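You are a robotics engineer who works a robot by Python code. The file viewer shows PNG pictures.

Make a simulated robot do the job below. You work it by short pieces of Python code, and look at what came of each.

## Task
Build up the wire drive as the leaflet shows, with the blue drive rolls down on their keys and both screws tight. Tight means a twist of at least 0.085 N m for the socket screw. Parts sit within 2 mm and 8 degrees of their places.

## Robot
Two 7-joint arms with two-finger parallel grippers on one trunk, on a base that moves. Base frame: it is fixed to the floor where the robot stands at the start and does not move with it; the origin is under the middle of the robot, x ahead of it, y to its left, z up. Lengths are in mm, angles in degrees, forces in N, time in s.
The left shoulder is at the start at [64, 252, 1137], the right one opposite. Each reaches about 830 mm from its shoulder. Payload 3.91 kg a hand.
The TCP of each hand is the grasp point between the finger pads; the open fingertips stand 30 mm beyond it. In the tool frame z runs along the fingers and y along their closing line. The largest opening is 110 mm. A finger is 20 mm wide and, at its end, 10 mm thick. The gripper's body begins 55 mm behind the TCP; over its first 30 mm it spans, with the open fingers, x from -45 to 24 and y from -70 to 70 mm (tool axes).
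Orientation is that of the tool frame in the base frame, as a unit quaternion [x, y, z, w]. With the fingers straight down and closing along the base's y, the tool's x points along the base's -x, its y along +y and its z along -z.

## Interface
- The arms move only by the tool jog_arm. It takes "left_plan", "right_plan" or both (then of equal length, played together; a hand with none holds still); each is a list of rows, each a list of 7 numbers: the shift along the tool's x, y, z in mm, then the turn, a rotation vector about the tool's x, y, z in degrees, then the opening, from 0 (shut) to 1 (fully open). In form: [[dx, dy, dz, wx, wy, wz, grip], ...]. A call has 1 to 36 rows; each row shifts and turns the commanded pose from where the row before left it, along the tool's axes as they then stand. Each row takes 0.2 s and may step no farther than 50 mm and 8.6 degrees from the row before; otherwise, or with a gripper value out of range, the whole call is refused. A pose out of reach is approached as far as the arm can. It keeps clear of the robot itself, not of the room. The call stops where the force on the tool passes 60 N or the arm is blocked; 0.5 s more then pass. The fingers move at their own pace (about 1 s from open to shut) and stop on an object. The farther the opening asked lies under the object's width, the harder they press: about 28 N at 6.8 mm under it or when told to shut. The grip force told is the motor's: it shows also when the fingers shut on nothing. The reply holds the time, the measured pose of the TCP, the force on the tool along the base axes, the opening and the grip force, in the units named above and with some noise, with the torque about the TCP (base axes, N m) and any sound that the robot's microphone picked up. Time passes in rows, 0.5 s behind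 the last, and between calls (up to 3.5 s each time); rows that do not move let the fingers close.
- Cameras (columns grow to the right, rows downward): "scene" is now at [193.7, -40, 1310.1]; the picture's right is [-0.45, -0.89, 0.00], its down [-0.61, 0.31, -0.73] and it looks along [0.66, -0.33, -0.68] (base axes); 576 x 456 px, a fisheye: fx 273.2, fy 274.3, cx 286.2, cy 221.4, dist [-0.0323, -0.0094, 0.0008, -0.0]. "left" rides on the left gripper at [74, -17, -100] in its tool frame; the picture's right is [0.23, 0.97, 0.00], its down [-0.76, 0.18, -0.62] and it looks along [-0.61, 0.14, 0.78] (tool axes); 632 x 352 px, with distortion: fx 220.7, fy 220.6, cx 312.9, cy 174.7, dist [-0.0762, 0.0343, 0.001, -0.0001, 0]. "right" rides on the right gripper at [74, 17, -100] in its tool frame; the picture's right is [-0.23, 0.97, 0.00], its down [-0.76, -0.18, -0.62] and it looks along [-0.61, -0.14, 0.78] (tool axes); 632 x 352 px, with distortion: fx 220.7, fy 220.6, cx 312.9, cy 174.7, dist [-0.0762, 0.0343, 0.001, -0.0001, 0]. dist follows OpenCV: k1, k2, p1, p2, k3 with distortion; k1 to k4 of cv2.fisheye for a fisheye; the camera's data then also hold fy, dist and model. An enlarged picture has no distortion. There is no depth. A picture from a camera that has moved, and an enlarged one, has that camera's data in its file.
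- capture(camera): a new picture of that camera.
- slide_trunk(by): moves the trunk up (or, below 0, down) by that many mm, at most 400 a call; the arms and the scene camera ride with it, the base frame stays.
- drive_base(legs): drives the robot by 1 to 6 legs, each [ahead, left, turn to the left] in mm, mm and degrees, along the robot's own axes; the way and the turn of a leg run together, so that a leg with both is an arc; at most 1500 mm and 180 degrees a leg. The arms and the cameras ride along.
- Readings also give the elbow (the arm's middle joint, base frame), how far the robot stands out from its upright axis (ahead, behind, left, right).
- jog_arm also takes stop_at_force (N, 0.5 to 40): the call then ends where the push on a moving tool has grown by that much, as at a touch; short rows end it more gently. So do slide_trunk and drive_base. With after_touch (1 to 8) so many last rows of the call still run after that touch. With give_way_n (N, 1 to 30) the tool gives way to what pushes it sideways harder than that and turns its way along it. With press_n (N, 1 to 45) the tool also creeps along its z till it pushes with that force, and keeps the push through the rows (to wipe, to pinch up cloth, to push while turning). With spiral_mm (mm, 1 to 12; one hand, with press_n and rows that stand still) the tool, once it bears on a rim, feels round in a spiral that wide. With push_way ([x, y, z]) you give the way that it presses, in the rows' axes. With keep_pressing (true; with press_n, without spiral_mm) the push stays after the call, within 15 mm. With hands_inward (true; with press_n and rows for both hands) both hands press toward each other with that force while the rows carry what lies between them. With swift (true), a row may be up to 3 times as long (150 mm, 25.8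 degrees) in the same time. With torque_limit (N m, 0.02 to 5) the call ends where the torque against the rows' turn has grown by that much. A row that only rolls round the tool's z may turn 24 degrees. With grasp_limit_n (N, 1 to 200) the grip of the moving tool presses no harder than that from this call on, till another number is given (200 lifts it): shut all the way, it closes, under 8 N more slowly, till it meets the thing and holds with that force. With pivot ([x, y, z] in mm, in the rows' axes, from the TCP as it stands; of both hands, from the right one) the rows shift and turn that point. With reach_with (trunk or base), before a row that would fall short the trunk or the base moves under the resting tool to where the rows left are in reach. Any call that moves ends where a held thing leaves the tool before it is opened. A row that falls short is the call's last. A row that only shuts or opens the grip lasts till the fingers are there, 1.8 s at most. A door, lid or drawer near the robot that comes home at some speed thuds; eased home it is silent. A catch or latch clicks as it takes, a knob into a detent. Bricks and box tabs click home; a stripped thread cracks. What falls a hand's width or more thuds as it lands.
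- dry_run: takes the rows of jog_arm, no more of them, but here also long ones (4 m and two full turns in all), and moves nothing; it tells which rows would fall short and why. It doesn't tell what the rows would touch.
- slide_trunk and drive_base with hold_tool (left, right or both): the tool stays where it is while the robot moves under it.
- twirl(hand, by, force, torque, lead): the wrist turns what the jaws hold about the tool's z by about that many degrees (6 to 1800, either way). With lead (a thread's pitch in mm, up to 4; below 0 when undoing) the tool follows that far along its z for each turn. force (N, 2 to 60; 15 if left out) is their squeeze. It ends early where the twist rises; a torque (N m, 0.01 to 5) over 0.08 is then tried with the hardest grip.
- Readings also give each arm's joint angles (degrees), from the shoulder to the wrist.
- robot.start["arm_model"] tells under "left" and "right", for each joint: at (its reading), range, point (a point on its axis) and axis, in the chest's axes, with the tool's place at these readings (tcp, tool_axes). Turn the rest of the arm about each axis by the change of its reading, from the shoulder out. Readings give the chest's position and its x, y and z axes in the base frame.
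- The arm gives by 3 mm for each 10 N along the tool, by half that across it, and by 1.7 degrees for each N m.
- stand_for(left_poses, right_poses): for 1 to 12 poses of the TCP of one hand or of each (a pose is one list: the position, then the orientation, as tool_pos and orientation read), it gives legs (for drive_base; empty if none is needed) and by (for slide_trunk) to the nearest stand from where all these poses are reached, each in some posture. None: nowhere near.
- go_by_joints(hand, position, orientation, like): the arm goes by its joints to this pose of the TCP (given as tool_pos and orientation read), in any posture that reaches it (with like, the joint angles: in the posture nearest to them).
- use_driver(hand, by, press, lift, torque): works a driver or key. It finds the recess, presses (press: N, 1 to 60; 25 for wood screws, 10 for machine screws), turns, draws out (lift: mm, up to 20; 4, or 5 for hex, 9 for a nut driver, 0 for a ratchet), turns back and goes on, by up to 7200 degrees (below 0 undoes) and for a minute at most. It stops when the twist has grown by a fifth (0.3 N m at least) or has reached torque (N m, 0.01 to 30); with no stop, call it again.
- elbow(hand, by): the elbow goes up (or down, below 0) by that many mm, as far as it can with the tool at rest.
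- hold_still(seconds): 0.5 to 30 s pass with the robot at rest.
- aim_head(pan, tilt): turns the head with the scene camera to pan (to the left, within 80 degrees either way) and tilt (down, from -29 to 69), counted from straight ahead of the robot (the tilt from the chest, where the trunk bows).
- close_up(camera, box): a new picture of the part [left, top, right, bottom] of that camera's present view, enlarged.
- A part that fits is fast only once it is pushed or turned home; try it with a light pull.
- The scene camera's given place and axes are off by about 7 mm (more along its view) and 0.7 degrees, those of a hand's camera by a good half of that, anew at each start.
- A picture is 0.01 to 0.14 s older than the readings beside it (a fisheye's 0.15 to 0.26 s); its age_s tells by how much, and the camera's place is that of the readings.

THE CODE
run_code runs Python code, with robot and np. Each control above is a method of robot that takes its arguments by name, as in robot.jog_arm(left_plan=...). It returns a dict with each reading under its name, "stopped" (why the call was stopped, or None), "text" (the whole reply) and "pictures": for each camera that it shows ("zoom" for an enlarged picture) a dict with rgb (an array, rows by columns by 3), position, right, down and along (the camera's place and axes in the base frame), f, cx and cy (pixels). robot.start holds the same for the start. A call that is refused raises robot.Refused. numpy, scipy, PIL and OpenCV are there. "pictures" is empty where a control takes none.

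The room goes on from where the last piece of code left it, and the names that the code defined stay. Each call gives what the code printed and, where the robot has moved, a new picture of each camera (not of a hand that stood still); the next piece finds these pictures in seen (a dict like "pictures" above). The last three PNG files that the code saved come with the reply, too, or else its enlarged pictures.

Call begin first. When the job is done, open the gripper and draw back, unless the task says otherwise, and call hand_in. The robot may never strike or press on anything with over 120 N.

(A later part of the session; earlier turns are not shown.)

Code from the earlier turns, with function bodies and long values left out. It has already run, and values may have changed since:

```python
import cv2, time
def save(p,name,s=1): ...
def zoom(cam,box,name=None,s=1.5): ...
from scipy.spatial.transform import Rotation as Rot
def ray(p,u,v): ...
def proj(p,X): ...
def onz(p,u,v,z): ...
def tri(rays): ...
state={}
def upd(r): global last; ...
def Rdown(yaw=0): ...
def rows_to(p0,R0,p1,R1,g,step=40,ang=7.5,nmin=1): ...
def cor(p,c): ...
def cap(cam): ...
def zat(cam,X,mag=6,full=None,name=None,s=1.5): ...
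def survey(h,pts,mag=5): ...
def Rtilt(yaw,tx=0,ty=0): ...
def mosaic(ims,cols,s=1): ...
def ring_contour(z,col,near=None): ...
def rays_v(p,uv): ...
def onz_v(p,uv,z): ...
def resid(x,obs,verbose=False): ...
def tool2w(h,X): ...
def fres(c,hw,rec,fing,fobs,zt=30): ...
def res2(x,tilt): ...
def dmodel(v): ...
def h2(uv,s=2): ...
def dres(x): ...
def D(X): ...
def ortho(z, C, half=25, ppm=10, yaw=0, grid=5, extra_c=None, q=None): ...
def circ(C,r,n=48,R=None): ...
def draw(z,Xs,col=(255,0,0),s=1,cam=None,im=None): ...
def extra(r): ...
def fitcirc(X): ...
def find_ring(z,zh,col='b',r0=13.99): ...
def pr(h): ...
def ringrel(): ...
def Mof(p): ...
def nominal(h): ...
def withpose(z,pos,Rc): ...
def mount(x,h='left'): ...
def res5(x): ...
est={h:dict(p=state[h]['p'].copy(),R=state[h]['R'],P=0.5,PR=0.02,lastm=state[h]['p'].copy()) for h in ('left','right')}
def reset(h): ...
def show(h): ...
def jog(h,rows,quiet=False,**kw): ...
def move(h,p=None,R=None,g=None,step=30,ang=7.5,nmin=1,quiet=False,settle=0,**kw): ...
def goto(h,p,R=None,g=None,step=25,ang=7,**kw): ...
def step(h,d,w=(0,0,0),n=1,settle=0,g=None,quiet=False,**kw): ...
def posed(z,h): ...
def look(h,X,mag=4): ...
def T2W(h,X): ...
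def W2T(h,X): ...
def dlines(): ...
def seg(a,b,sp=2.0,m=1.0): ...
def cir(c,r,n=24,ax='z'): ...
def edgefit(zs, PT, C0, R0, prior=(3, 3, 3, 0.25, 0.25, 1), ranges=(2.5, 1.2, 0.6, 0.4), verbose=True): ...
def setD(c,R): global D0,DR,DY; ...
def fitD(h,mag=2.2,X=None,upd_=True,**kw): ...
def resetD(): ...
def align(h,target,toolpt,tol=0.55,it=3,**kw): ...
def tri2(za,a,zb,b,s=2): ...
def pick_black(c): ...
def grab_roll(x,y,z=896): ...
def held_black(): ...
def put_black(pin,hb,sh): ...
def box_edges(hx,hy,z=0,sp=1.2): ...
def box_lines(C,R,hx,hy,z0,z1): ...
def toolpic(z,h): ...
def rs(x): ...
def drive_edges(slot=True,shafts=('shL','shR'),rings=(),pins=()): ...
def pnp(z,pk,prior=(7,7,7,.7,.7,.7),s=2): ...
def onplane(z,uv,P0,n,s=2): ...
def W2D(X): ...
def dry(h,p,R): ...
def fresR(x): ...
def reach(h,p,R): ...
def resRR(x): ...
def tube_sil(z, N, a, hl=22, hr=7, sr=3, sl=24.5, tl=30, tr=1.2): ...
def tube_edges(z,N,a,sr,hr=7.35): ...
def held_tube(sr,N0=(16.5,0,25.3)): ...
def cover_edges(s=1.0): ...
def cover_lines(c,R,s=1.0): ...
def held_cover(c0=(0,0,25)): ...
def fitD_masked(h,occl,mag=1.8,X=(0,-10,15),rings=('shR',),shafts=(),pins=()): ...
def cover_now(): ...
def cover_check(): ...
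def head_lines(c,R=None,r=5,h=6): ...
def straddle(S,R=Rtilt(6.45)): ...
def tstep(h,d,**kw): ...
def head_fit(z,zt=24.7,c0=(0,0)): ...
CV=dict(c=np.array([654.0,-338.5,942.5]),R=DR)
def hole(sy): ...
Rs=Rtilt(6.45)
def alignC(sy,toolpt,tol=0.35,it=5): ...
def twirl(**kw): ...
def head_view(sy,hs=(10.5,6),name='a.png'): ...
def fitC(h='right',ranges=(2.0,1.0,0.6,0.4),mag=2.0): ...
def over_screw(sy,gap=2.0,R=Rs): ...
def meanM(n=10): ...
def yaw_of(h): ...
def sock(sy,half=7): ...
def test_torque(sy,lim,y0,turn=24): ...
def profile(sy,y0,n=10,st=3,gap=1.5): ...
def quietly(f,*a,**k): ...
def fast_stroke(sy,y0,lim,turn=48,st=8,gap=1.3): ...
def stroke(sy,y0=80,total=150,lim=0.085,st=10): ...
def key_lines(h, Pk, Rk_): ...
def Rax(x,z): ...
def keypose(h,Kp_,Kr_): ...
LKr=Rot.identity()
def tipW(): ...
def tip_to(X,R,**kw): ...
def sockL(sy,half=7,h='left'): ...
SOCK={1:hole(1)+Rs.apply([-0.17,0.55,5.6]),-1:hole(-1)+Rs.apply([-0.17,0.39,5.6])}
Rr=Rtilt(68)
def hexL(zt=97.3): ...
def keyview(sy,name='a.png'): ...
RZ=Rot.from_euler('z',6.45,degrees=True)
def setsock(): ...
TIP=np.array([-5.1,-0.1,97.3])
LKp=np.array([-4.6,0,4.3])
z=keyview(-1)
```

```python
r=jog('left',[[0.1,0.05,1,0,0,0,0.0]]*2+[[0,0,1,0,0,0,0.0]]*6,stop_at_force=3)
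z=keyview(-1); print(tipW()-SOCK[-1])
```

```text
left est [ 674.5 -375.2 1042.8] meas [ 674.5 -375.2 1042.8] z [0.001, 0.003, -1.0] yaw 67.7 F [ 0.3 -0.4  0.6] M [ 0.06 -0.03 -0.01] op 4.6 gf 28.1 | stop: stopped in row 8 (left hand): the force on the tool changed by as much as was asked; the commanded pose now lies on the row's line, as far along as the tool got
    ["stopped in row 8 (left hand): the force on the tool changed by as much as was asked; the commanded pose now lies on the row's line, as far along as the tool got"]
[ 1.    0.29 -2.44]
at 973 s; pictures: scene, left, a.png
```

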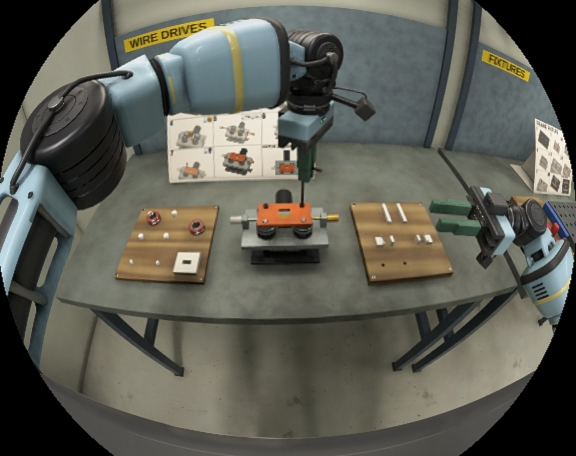

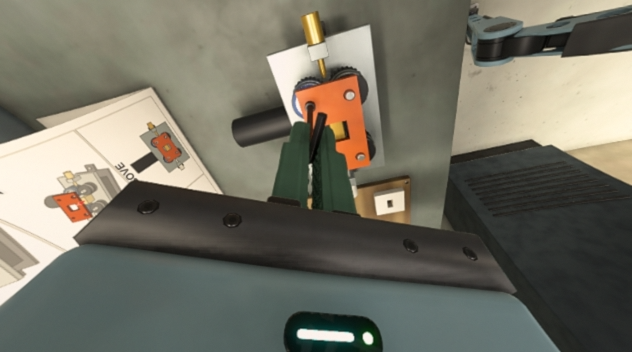

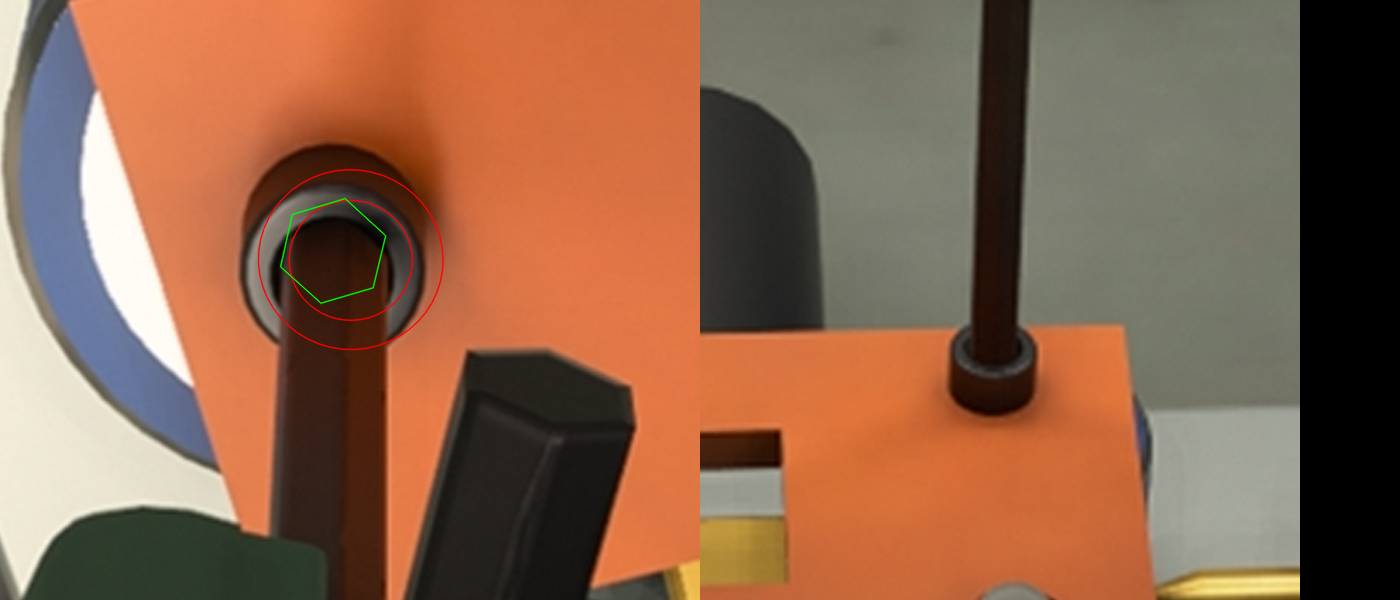

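```python
def twistL(n=5):
    Ms=[];Fs=[]
    for i in range(n):
        r=upd(robot.hold_still(seconds=0.5)); Ms.append(r['left_moment']); Fs.append(r['left_mean force'])
    M=np.mean(Ms,0);F=np.mean(Fs,0); rr=-est['left']['R'].apply(TIP)/1000
    return (M+np.cross(rr,F))[2],M,F
def turnL(deg,dz=0,n=1):
    P=np.array([TIP[0],TIP[1],0]); d=P-Rot.from_euler('z',deg/n,degrees=True).apply(P)
    return jog('left',[[float(d[0]),float(d[1]),dz/n,0,0,deg/n,0.0]]*n+[[0,0,0,0,0,0,0.0]],quiet=True,torque_limit=0.3)
r=jog('left',[[0,0,0.5,0,0,0,0.0],[0,0,0,0,0,0,0.0]],quiet=True)
print('base',twistL(8))
tot=0
for i in range(8):
    r=turnL(3); tot+=3; t,M,F=twistL(4)
    print(tot,'yaw %.1f twist %.3f'%(yaw_of('left'),t),M.round(2),F.round(1),state['left']['op'],r['stopped'])
    if t>0.15 or r['stopped']: break
z=keyview(-1)
```

```text
base (np.float64(-0.0037038179554441724), array([ 0.02, -0.04, -0.01]), array([0.28, 0.04, 2.57]))
3 yaw 64.7 twist 0.024 [-0.06 -0.02  0.02] [ 0.1 -0.3  2.8] 4.6 None
6 yaw 62.1 twist 0.119 [0.02 0.02 0.12] [ 0.4 -0.1  0.1] 4.6 None
9 yaw 59.1 twist 0.167 [-0.01  0.01  0.16] [ 0.8 -0.5  2.7] 4.6 None
at 986 s; pictures: scene, left, a.png
```

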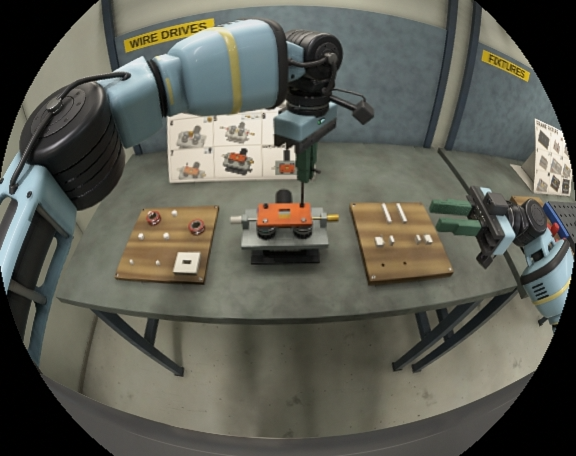

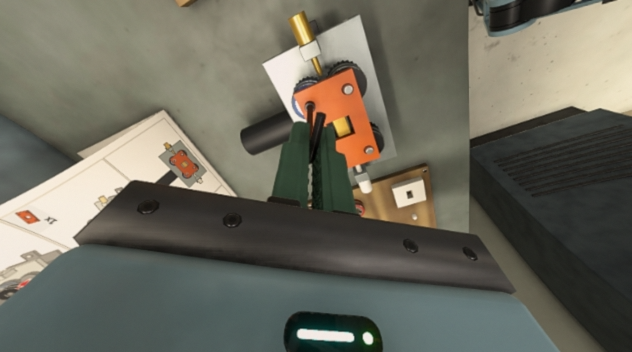

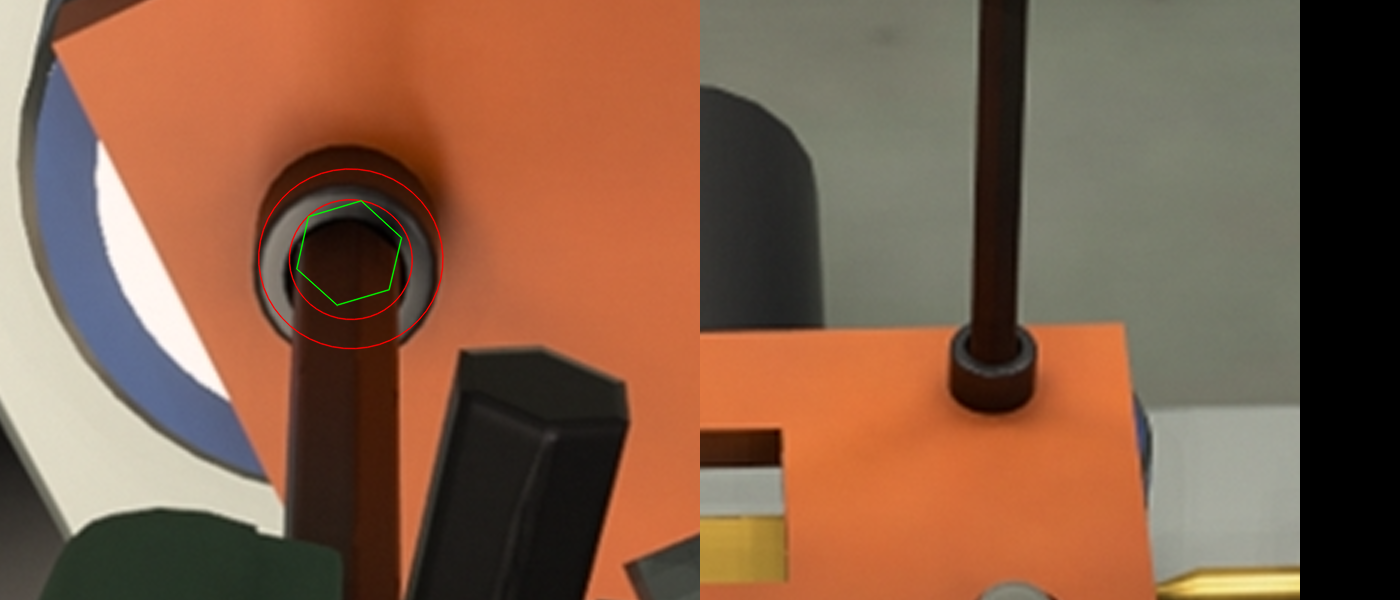

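```python
print('loaded',twistL(10))
r=turnL(-2.5); print(twistL(3)); r=turnL(-1.5); print(twistL(3))
r=jog('left',[[0,0,-1.5,0,0,0,0.0]]*6+[[0,0,-5,0,0,0,0.0]]*3+[[0,0,0,0,0,0,0.0]],stop_at_force=8)
z=keyview(-1); print(tipW()-SOCK[-1])
save(mosaic([sockL(1),sockL(-1)],2,1.5),'b.png')
```

```text
loaded (np.float64(0.14947208612259977), array([-0.01,  0.01,  0.15]), array([ 0.62, -0.62,  2.57]))
(np.float64(0.011866835703889312), array([-0.06, -0.01,  0.01]), array([ 0.31, -0.18,  0.06]))
(np.float64(0.022991544215384976), array([ 0.01, -0.05,  0.02]), array([ 0.54, -0.22,  2.38]))
left est [ 672.38 -374.96 1066.36] meas [ 671.1 -375.8 1065.6] z [0.003, -0.002, -1.0] yaw 62.9 F [0.2 0.6 0.4] M [ 0.    0.03 -0.01] op 4.6 gf 27.9 | stop: None
[-0.47 -0.07 21.11]
at 997 s; pictures: scene, left, a.png, b.png
```

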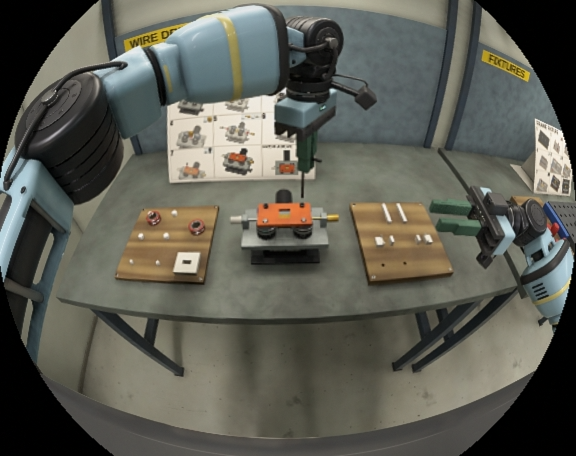

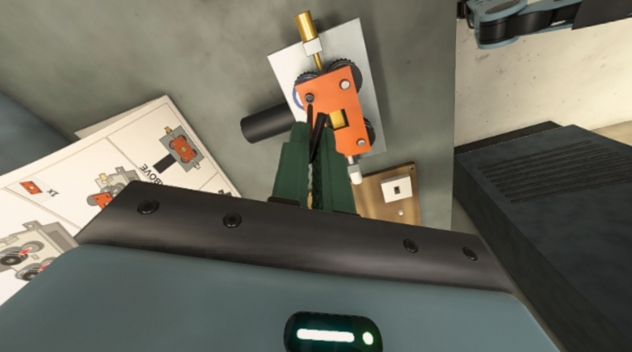

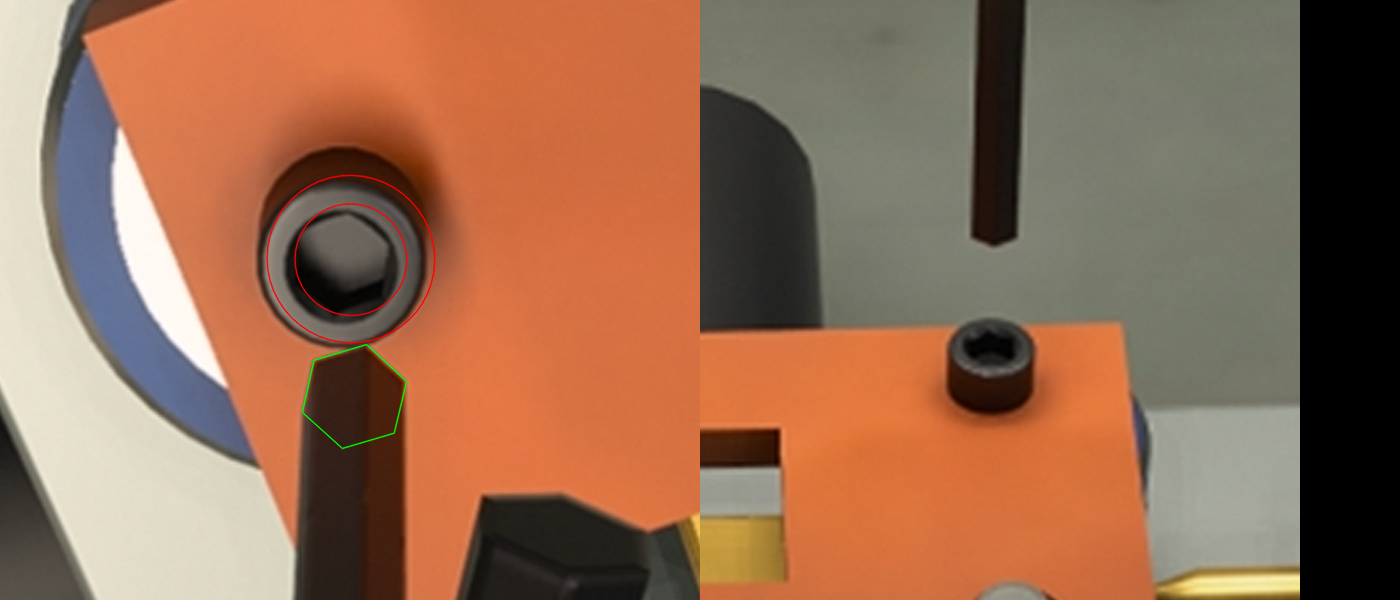

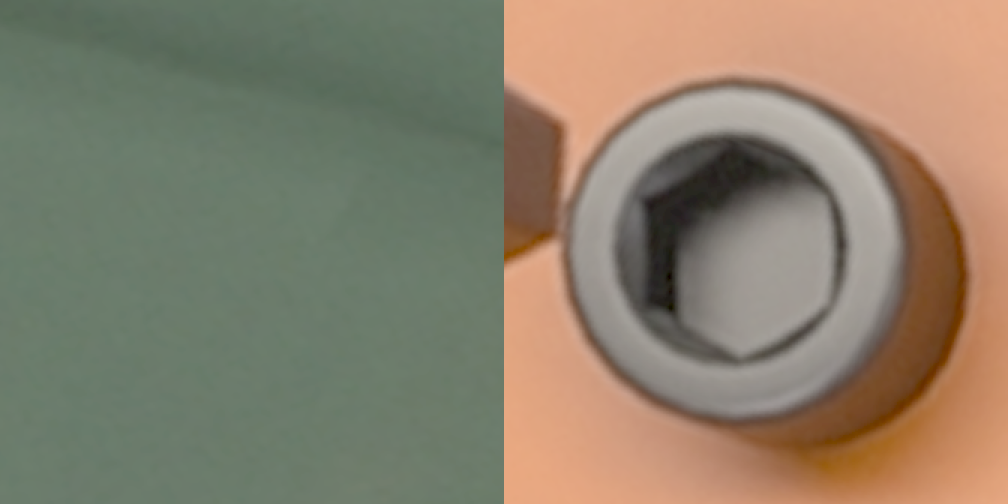

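```python
Rl=Rtilt(55)
r=tip_to(SOCK[1]+[0,0,21],Rl,step=12)
r=tip_to(SOCK[1]+[0,0,9],Rl,step=3,stop_at_force=3)
z=fitC('left',mag=3); print(CV['c'],CV['R'].as_euler('xyz',degrees=True)); setsock()
z=keyview(1); print(tipW()-SOCK[1]); save(sockL(1),'b.png',1.5)
```

```text
left est [ 664.87 -304.82 1066.68] meas [ 664.3 -304.4 1067.8] z [-0.0, -0.0, -1.0] yaw 55.0 F [ 0.   0.1 -0.2] M [ 0.01 -0.03  0.02] op 4.6 gf 28.1 | stop: None
left est [ 665.11 -305.   1054.2 ] meas [ 665.5 -305.7 1052.9] z [-0.0, -0.0, -1.0] yaw 55.0 F [-0.2  0.5  0.4] M [-0.01  0.01 -0.04] op 4.6 gf 27.5 | stop: None
fit [-0.2   0.32  0.7   0.02  0.05  0.05] n 172 med 0.048
[ 653.5  -337.96  943.03] [0.03 0.05 6.5 ]
[ 0.23 -0.34  8.27]
at 1001 s; pictures: scene, left, a.png, b.png
```

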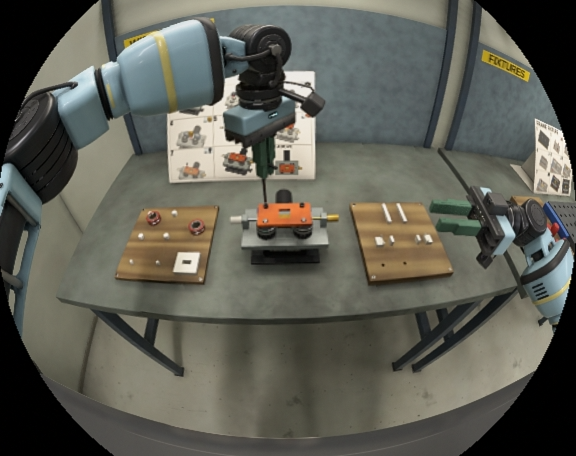

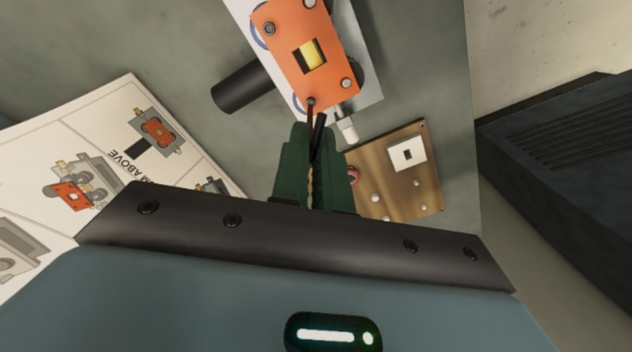

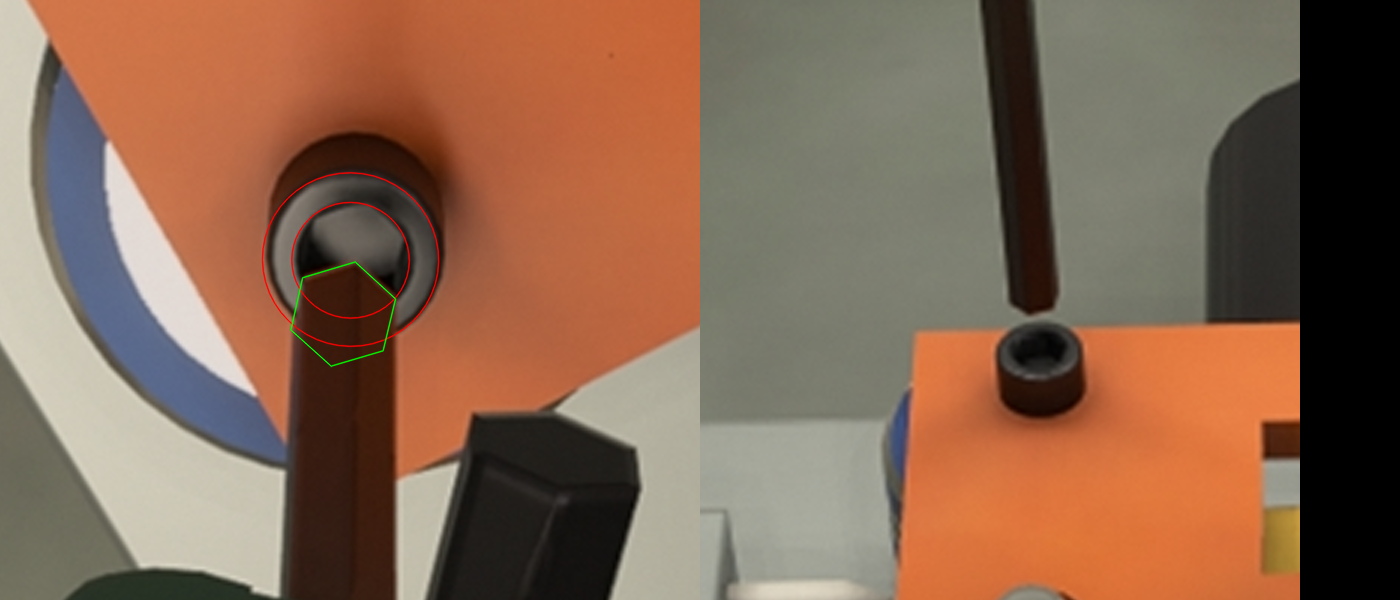

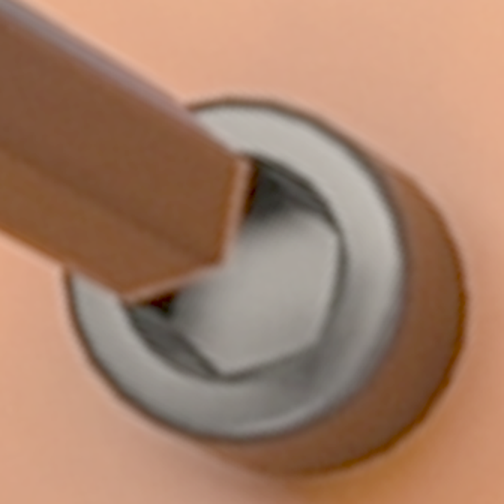

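```python
SOCK[1]=SOCK[1]+[-0.3,0.1,0]
r=tip_to(SOCK[1]+[0,0,2.5],Rl,step=2,stop_at_force=3)
z=keyview(1,'b.png')
r=jog('left',[[0,0,1,0,0,0,0.0]]*9,stop_at_force=3)
z=keyview(1); print(tipW()-SOCK[1])
```

```text
left est [ 664.53 -304.84 1048.4 ] meas [ 664.3 -306.  1048.3] z [-0.0, 0.0, -1.0] yaw 55.0 F [ 0.1  0.1 -0.4] M [ 0.06 -0.03 -0.02] op 4.6 gf 28.0 | stop: None
left est [ 665.2 -304.8 1043.3] meas [ 665.2 -304.8 1043.3] z [0.003, -0.001, -1.0] yaw 55.0 F [ 0.6 -0.4  0.4] M [-0.01 -0.03 -0.02] op 4.6 gf 28.3 | stop: stopped in row 9 (left hand): the force on the tool changed by as much as was asked; the commanded pose now lies on the row's line, as far along as the tool got
    ["stopped in row 9 (left hand): the force on the tool changed by as much as was asked; the commanded pose now lies on the row's line, as far along as the tool got"]
[ 0.88 -0.32 -2.62]
at 1005 s; pictures: scene, left, b.png, a.png
```

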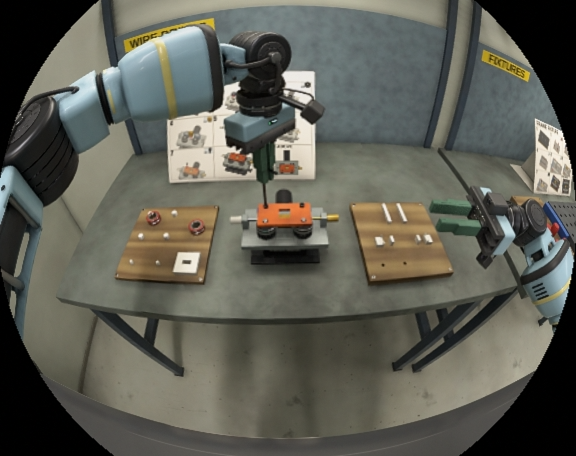

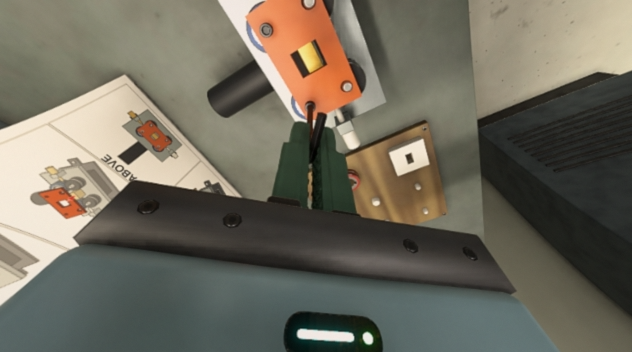

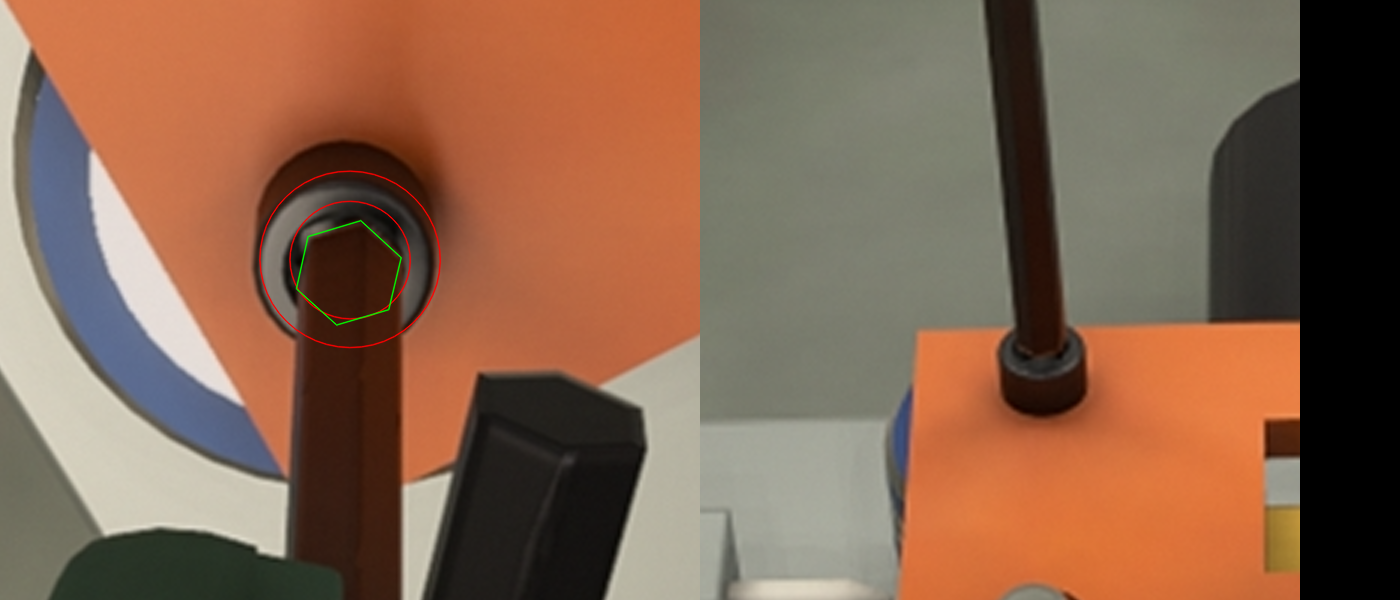

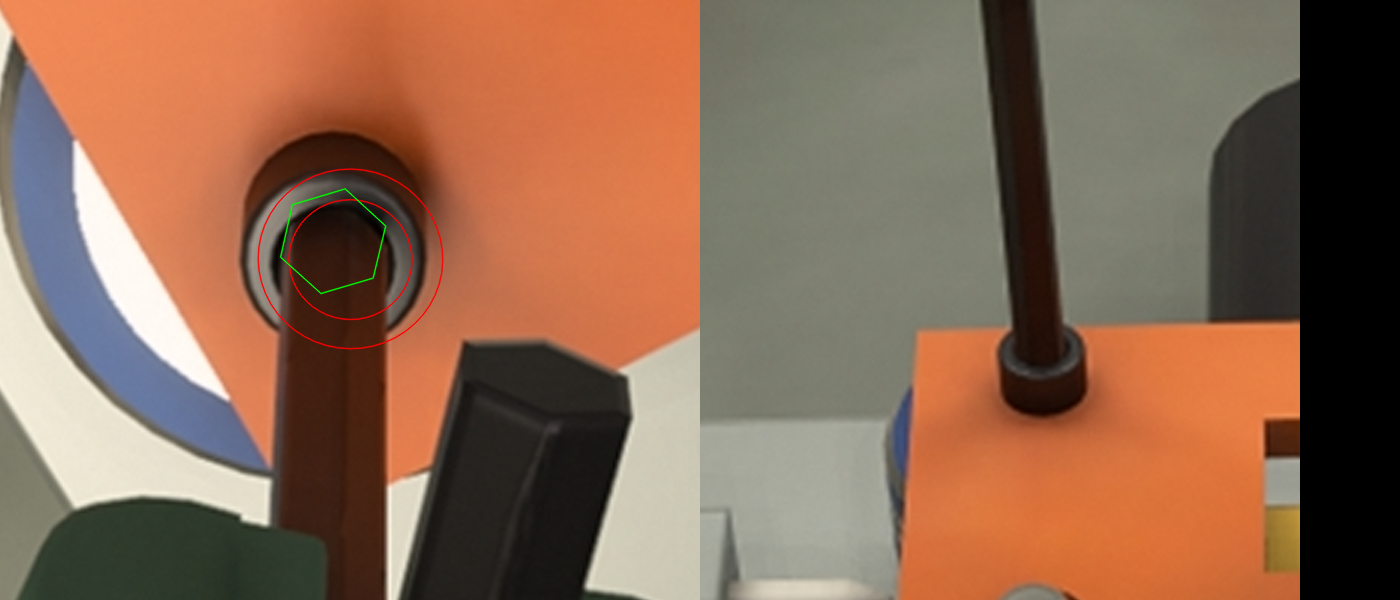

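```python
r=jog('left',[[0,0,0.4,0,0,0,0.0],[0,0,0,0,0,0,0.0]],quiet=True)
print('base',twistL(6))
tot=0
for i in range(14):
    r=turnL(2.5); tot+=2.5; t,M,F=twistL(5)
    print(tot,'yaw %.1f twist %.3f'%(yaw_of('left'),t),M.round(2),F.round(1),state['left']['op'],r['stopped'])
    if t>0.16 or r['stopped']: break
print('loaded',twistL(8))
z=keyview(1)
```

```text
base (np.float64(0.016190084644301474), array([ 0.01, -0.03,  0.01]), array([ 0.24, -0.07,  2.4 ]))
2.5 yaw 52.5 twist 0.011 [ 0.03 -0.02  0.01] [-0.1  0.1  2.6] 4.6 None
5.0 yaw 50.0 twist 0.017 [0.05 0.01 0.02] [-0.1  0.1  2.6] 4.6 None
7.5 yaw 47.5 twist 0.029 [0.02 0.02 0.03] [-0.2  0.1  0. ] 4.6 None
10.0 yaw 45.3 twist 0.062 [ 0.06 -0.09  0.06] [1.2 0.7 0. ] 4.6 None
12.5 yaw 42.8 twist 0.063 [-0.13  0.02  0.06] [-0.2 -1.5 -0. ] 4.6 None
15.0 yaw 40.3 twist 0.086 [-0.1   0.01  0.08] [-0.1 -1.7  2.4] 4.6 None
17.5 yaw 37.8 twist 0.088 [-0.01 -0.01  0.09] [ 0.2 -0.5  2.7] 4.6 None
20.0 yaw 35.3 twist 0.076 [ 0.01 -0.    0.08] [0.2 0.1 2.6] 4.6 None
22.5 yaw 32.8 twist 0.066 [ 0.01 -0.    0.07] [-0.1 -0.   0. ] 4.6 None
25.0 yaw 30.3 twist 0.071 [ 0.04 -0.01  0.07] [-0.1  0.1  2.5] 4.6 None
27.5 yaw 27.8 twist 0.096 [0.01 0.02 0.1 ] [-0.1  0.   2.7] 4.6 None
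30.0 yaw 25.4 twist 0.077 [ 0.03 -0.    0.08] [-0.2  0.2  3.1] 4.6 None
32.5 yaw 22.9 twist 0.094 [-0.    0.03  0.1 ] [-0.2  0.2  3.4] 4.6 None
35.0 yaw 20.4 twist 0.088 [0.   0.02 0.09] [-0.2  0.3  3.3] 4.6 None
loaded (np.float64(0.08338630908140361), array([0.03, 0.01, 0.09]), array([-0.22,  0.25,  3.33]))
at 1055 s; pictures: scene, right, left, a.png
```

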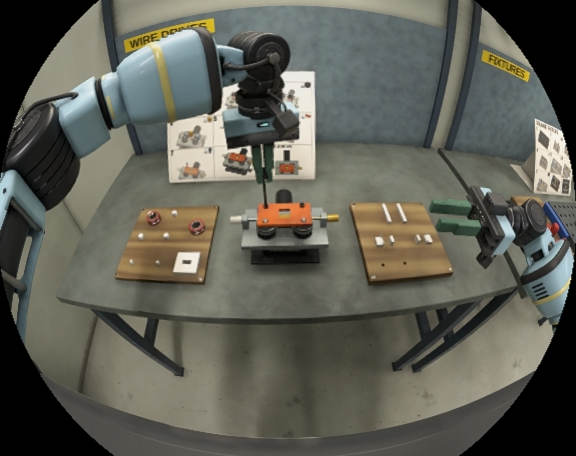

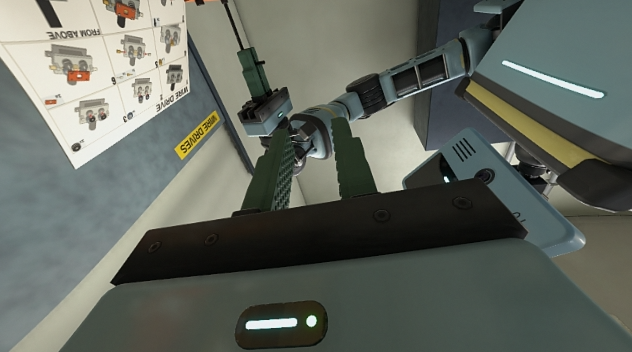

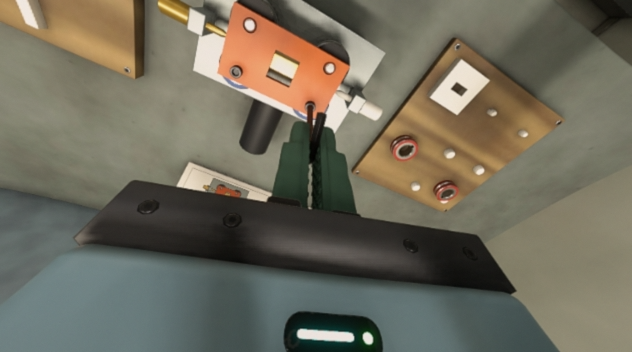

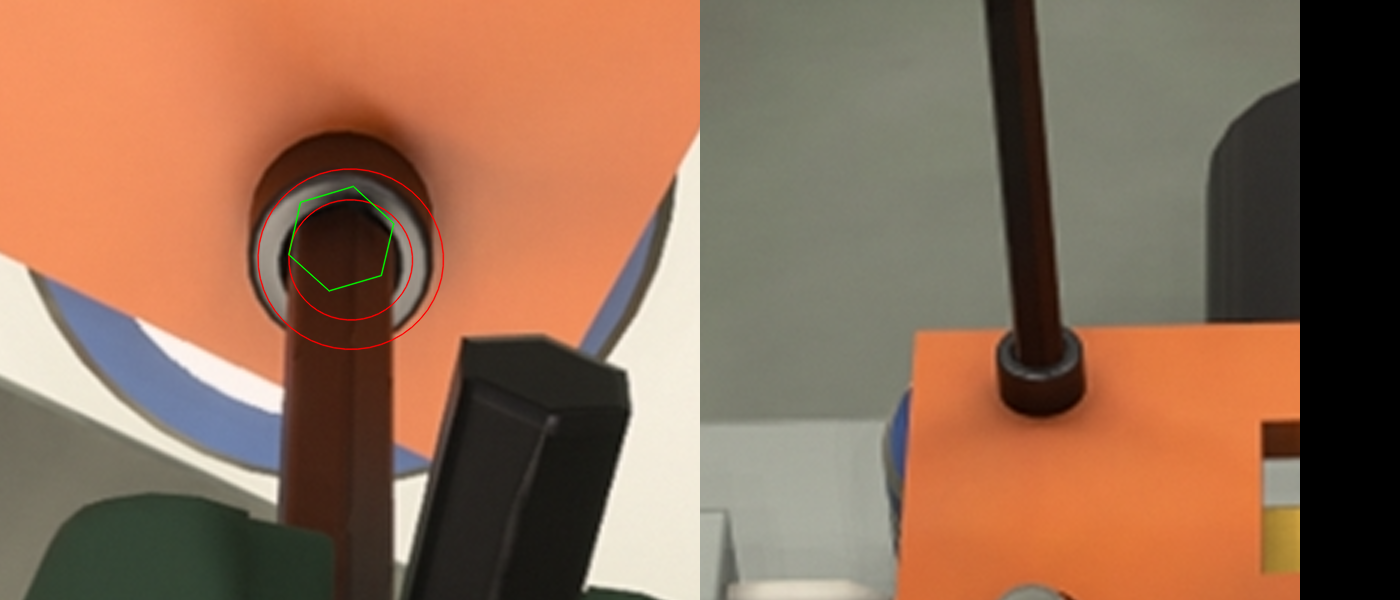

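```python
print(state['left']['q'], robot.start['arm_model']['left']['joints'][6] if 'joints' in robot.start['arm_model']['left'] else robot.start['arm_model']['left'].keys())
for i in range(10):
    r=turnL(4); tot+=4; t,M,F=twistL(5)
    print(tot,'yaw %.1f twist %.3f'%(yaw_of('left'),t),M.round(2),F.round(1),state['left']['op'],state['left']['q'][6],r['stopped'])
    if t>0.15 or r['stopped']: break
print('loaded',twistL(8))
z=keyview(1)
```

```text
[132.8, 9.2, -98.3, 65.3, -73.9, 91.5, -110.0] dict_keys(['at', 'range', 'point', 'axis', 'slides', 'tcp', 'tool_axes'])
39.0 yaw 16.3 twist 0.117 [-0.   -0.    0.12] [ 0.  -0.2  0. ] 4.6 -114.0 None
43.0 yaw 12.3 twist 0.142 [0.   0.02 0.14] [ 0.  -0.5 -0. ] 4.6 -117.8 None
47.0 yaw 8.3 twist 0.158 [0.05 0.01 0.16] [-0.1  0.4 -0.2] 4.6 -121.5 None
loaded (np.float64(0.16605627557266445), array([0.  , 0.01, 0.17]), array([-0.04,  0.03, -0.1 ]))
at 1068 s; pictures: scene, left, a.png
```

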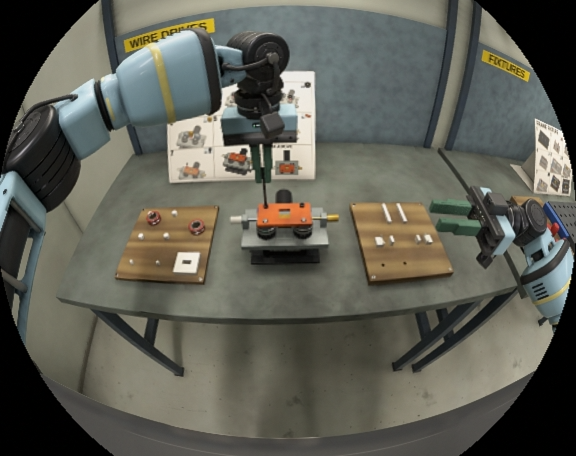

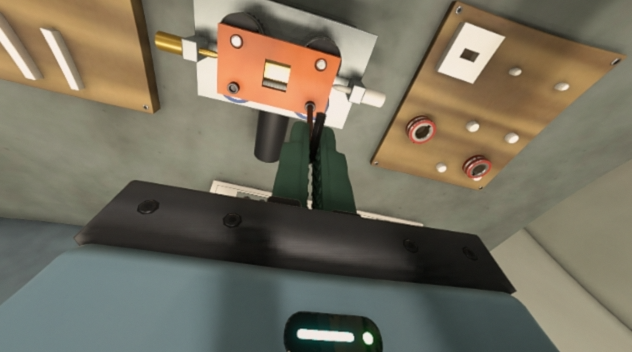

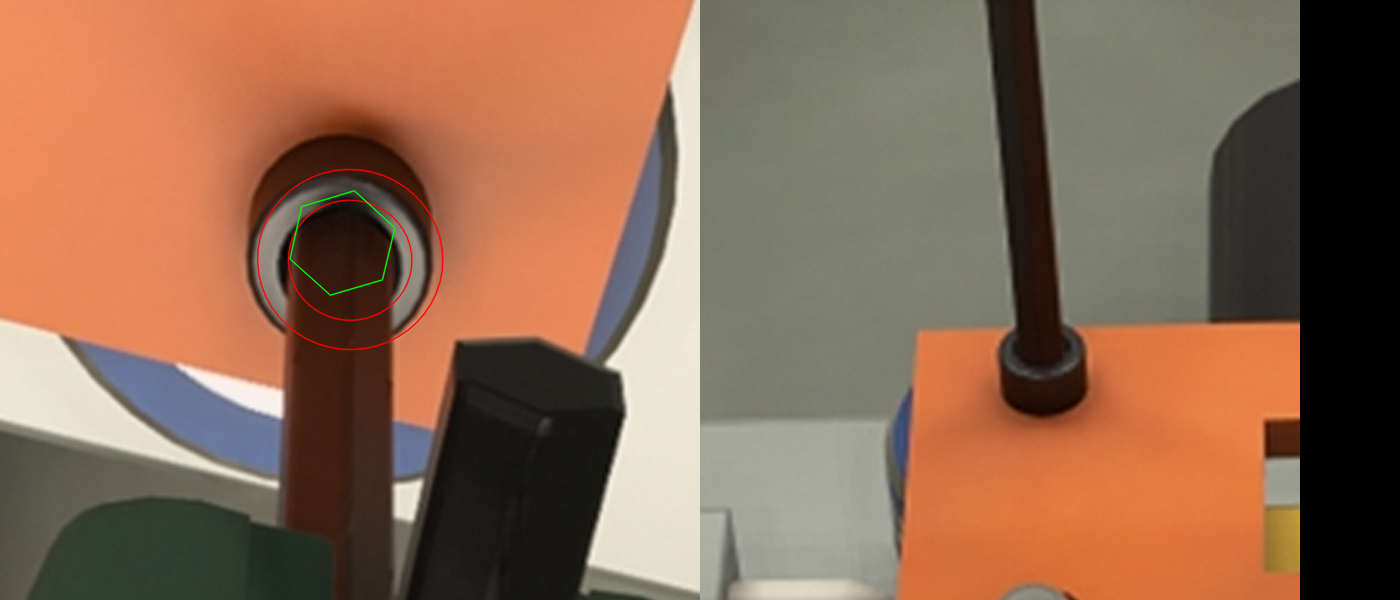

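```python
for i in range(6):
    r=turnL(3); tot+=3; t,M,F=twistL(6)
    print(tot,'yaw %.1f twist %.3f'%(yaw_of('left'),t),M.round(2),F.round(1),state['left']['op'],state['left']['q'][6],r['stopped'])
    if t>0.225 or r['stopped']: break
print('loaded',twistL(8))
z=keyview(1)
```

```text
50.0 yaw 5.3 twist 0.159 [0.02 0.01 0.16] [-0.  -0.   0.1] 4.6 -124.8 None
53.0 yaw 2.3 twist 0.186 [0.   0.01 0.18] [ 0.2 -0.6 -0.1] 4.6 -127.6 None
56.0 yaw -0.7 twist 0.194 [0.03 0.   0.19] [-0.2 -0.1 -0.1] 4.6 -130.6 None
59.0 yaw -3.5 twist 0.186 [ 0.01 -0.01  0.18] [-0.2 -0.2 -0.1] 4.6 -133.6 None
62.0 yaw -6.5 twist 0.197 [0.07 0.   0.2 ] [-0.1  0.2 -0.1] 4.5 -136.6 None
65.0 yaw -9.4 twist 0.215 [0.03 0.   0.21] [-0.2 -0.   0.1] 4.5 -139.4 None
loaded (np.float64(0.14844281800524986), array([ 0.04, -0.01,  0.15]), array([-0.08,  0.07,  0.14]))
at 1094 s; pictures: scene, left, a.png
```

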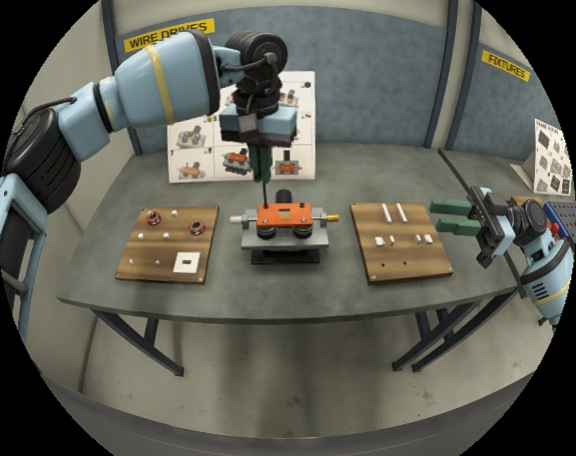

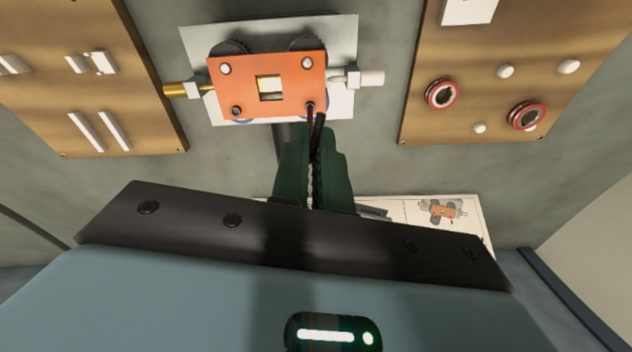

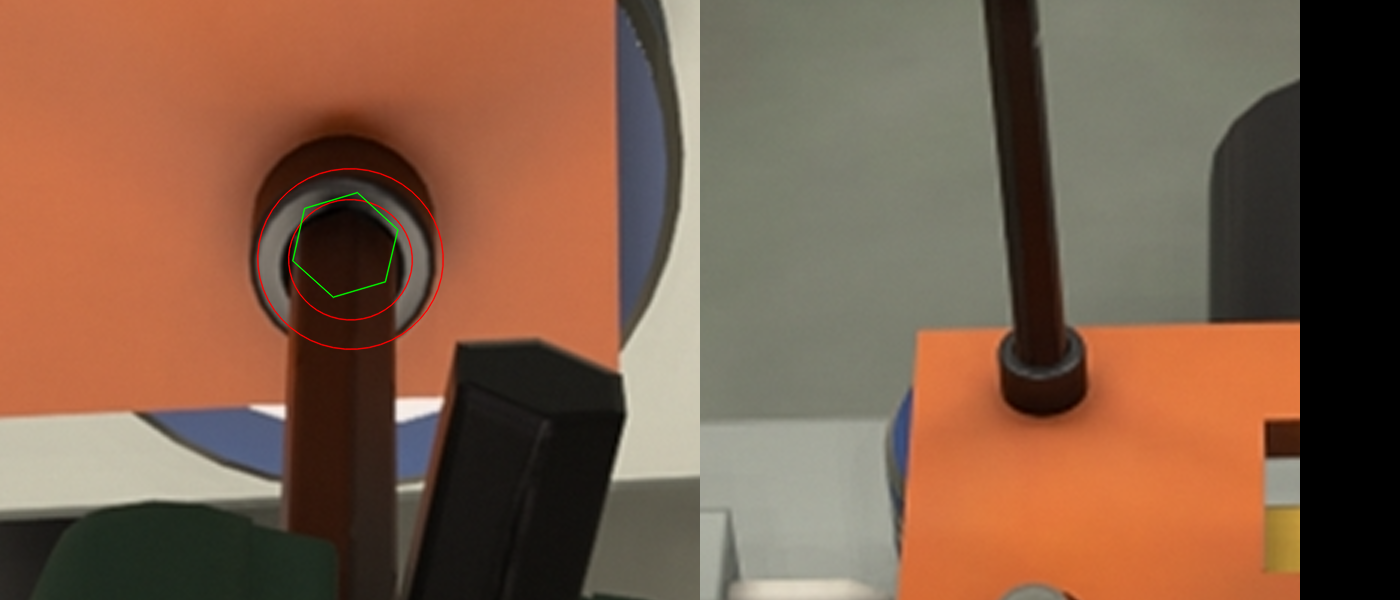

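```python
r=turnL(-2.5); print(twistL(3)); r=turnL(-1.5); print(twistL(3))
r=jog('left',[[0,0,-1.5,0,0,0,0.0]]*6+[[0,0,-5,0,0,0,0.0]]*3+[[0,0,0,0,0,0,0.0]],stop_at_force=8)
if not r['stopped']:
    X=(hole(1)+hole(-1))/2+[0,0,30]
    r=tip_to(X,Rs,step=12)
    z=fitC('left',mag=3); setsock()
    save(mosaic([sockL(1),sockL(-1)],2,1.5),'b.png')
    Rr=Rtilt(67)
    r=tip_to(SOCK[-1]+[0,0,22],Rr,step=10,ang=6)
    r=tip_to(SOCK[-1]+[0,0,9],Rr,step=3,stop_at_force=3)
    z=fitC('left',mag=3); print(CV['c'],CV['R'].as_euler('xyz',degrees=True)); setsock()
    z=keyview(-1); print(tipW()-SOCK[-1])
```

```text
(np.float64(0.028011026482158863), array([-0.04, -0.18,  0.03]), array([ 1.81, -0.44,  0.14]))
(np.float64(0.027271340825626125), array([-0.03, -0.  ,  0.03]), array([-0.01, -0.12, -0.01]))
left est [ 662.86 -300.44 1066.45] meas [ 663.5 -300.6 1066.9] z [0.001, 0.002, -1.0] yaw -5.8 F [-0.7 -0.7 -0.2] M [-0.02 -0.02 -0.02] op 4.5 gf 28.1 | stop: None
left est [ 667.   -336.32 1070.31] meas [ 666.5 -335.8 1070.2] z [0.0, -0.0, -1.0] yaw 6.4 F [-0.1  0.4  0. ] M [-0.01 -0.02 -0.03] op 4.5 gf 28.2 | stop: None
fit [ 0.75 -1.21 -1.13 -0.02  0.08  0.07] n 190 med 0.049
left est [ 674.61 -376.63 1066.71] meas [ 674.8 -377.5 1066.6] z [-0.001, -0.003, -1.0] yaw 67.2 F [0. 0. 0.] M [ 0.    0.01 -0.01] op 4.5 gf 28.5 | stop: None
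left est [ 674.5  -376.1  1053.78] meas [ 674.9 -374.2 1053.8] z [0.0, 0.0, -1.0] yaw 67.0 F [0.7 0.4 0.7] M [-0.03  0.02  0.01] op 4.5 gf 28.4 | stop: None
fit [-0.13 -0.17  0.18 -0.07  0.05 -0.3 ] n 140 med 0.043
[ 654.11 -339.34  942.07] [-0.06  0.06  6.15]
[0.34 0.32 8.78]
at 1108 s; pictures: scene, left, b.png, a.png
```

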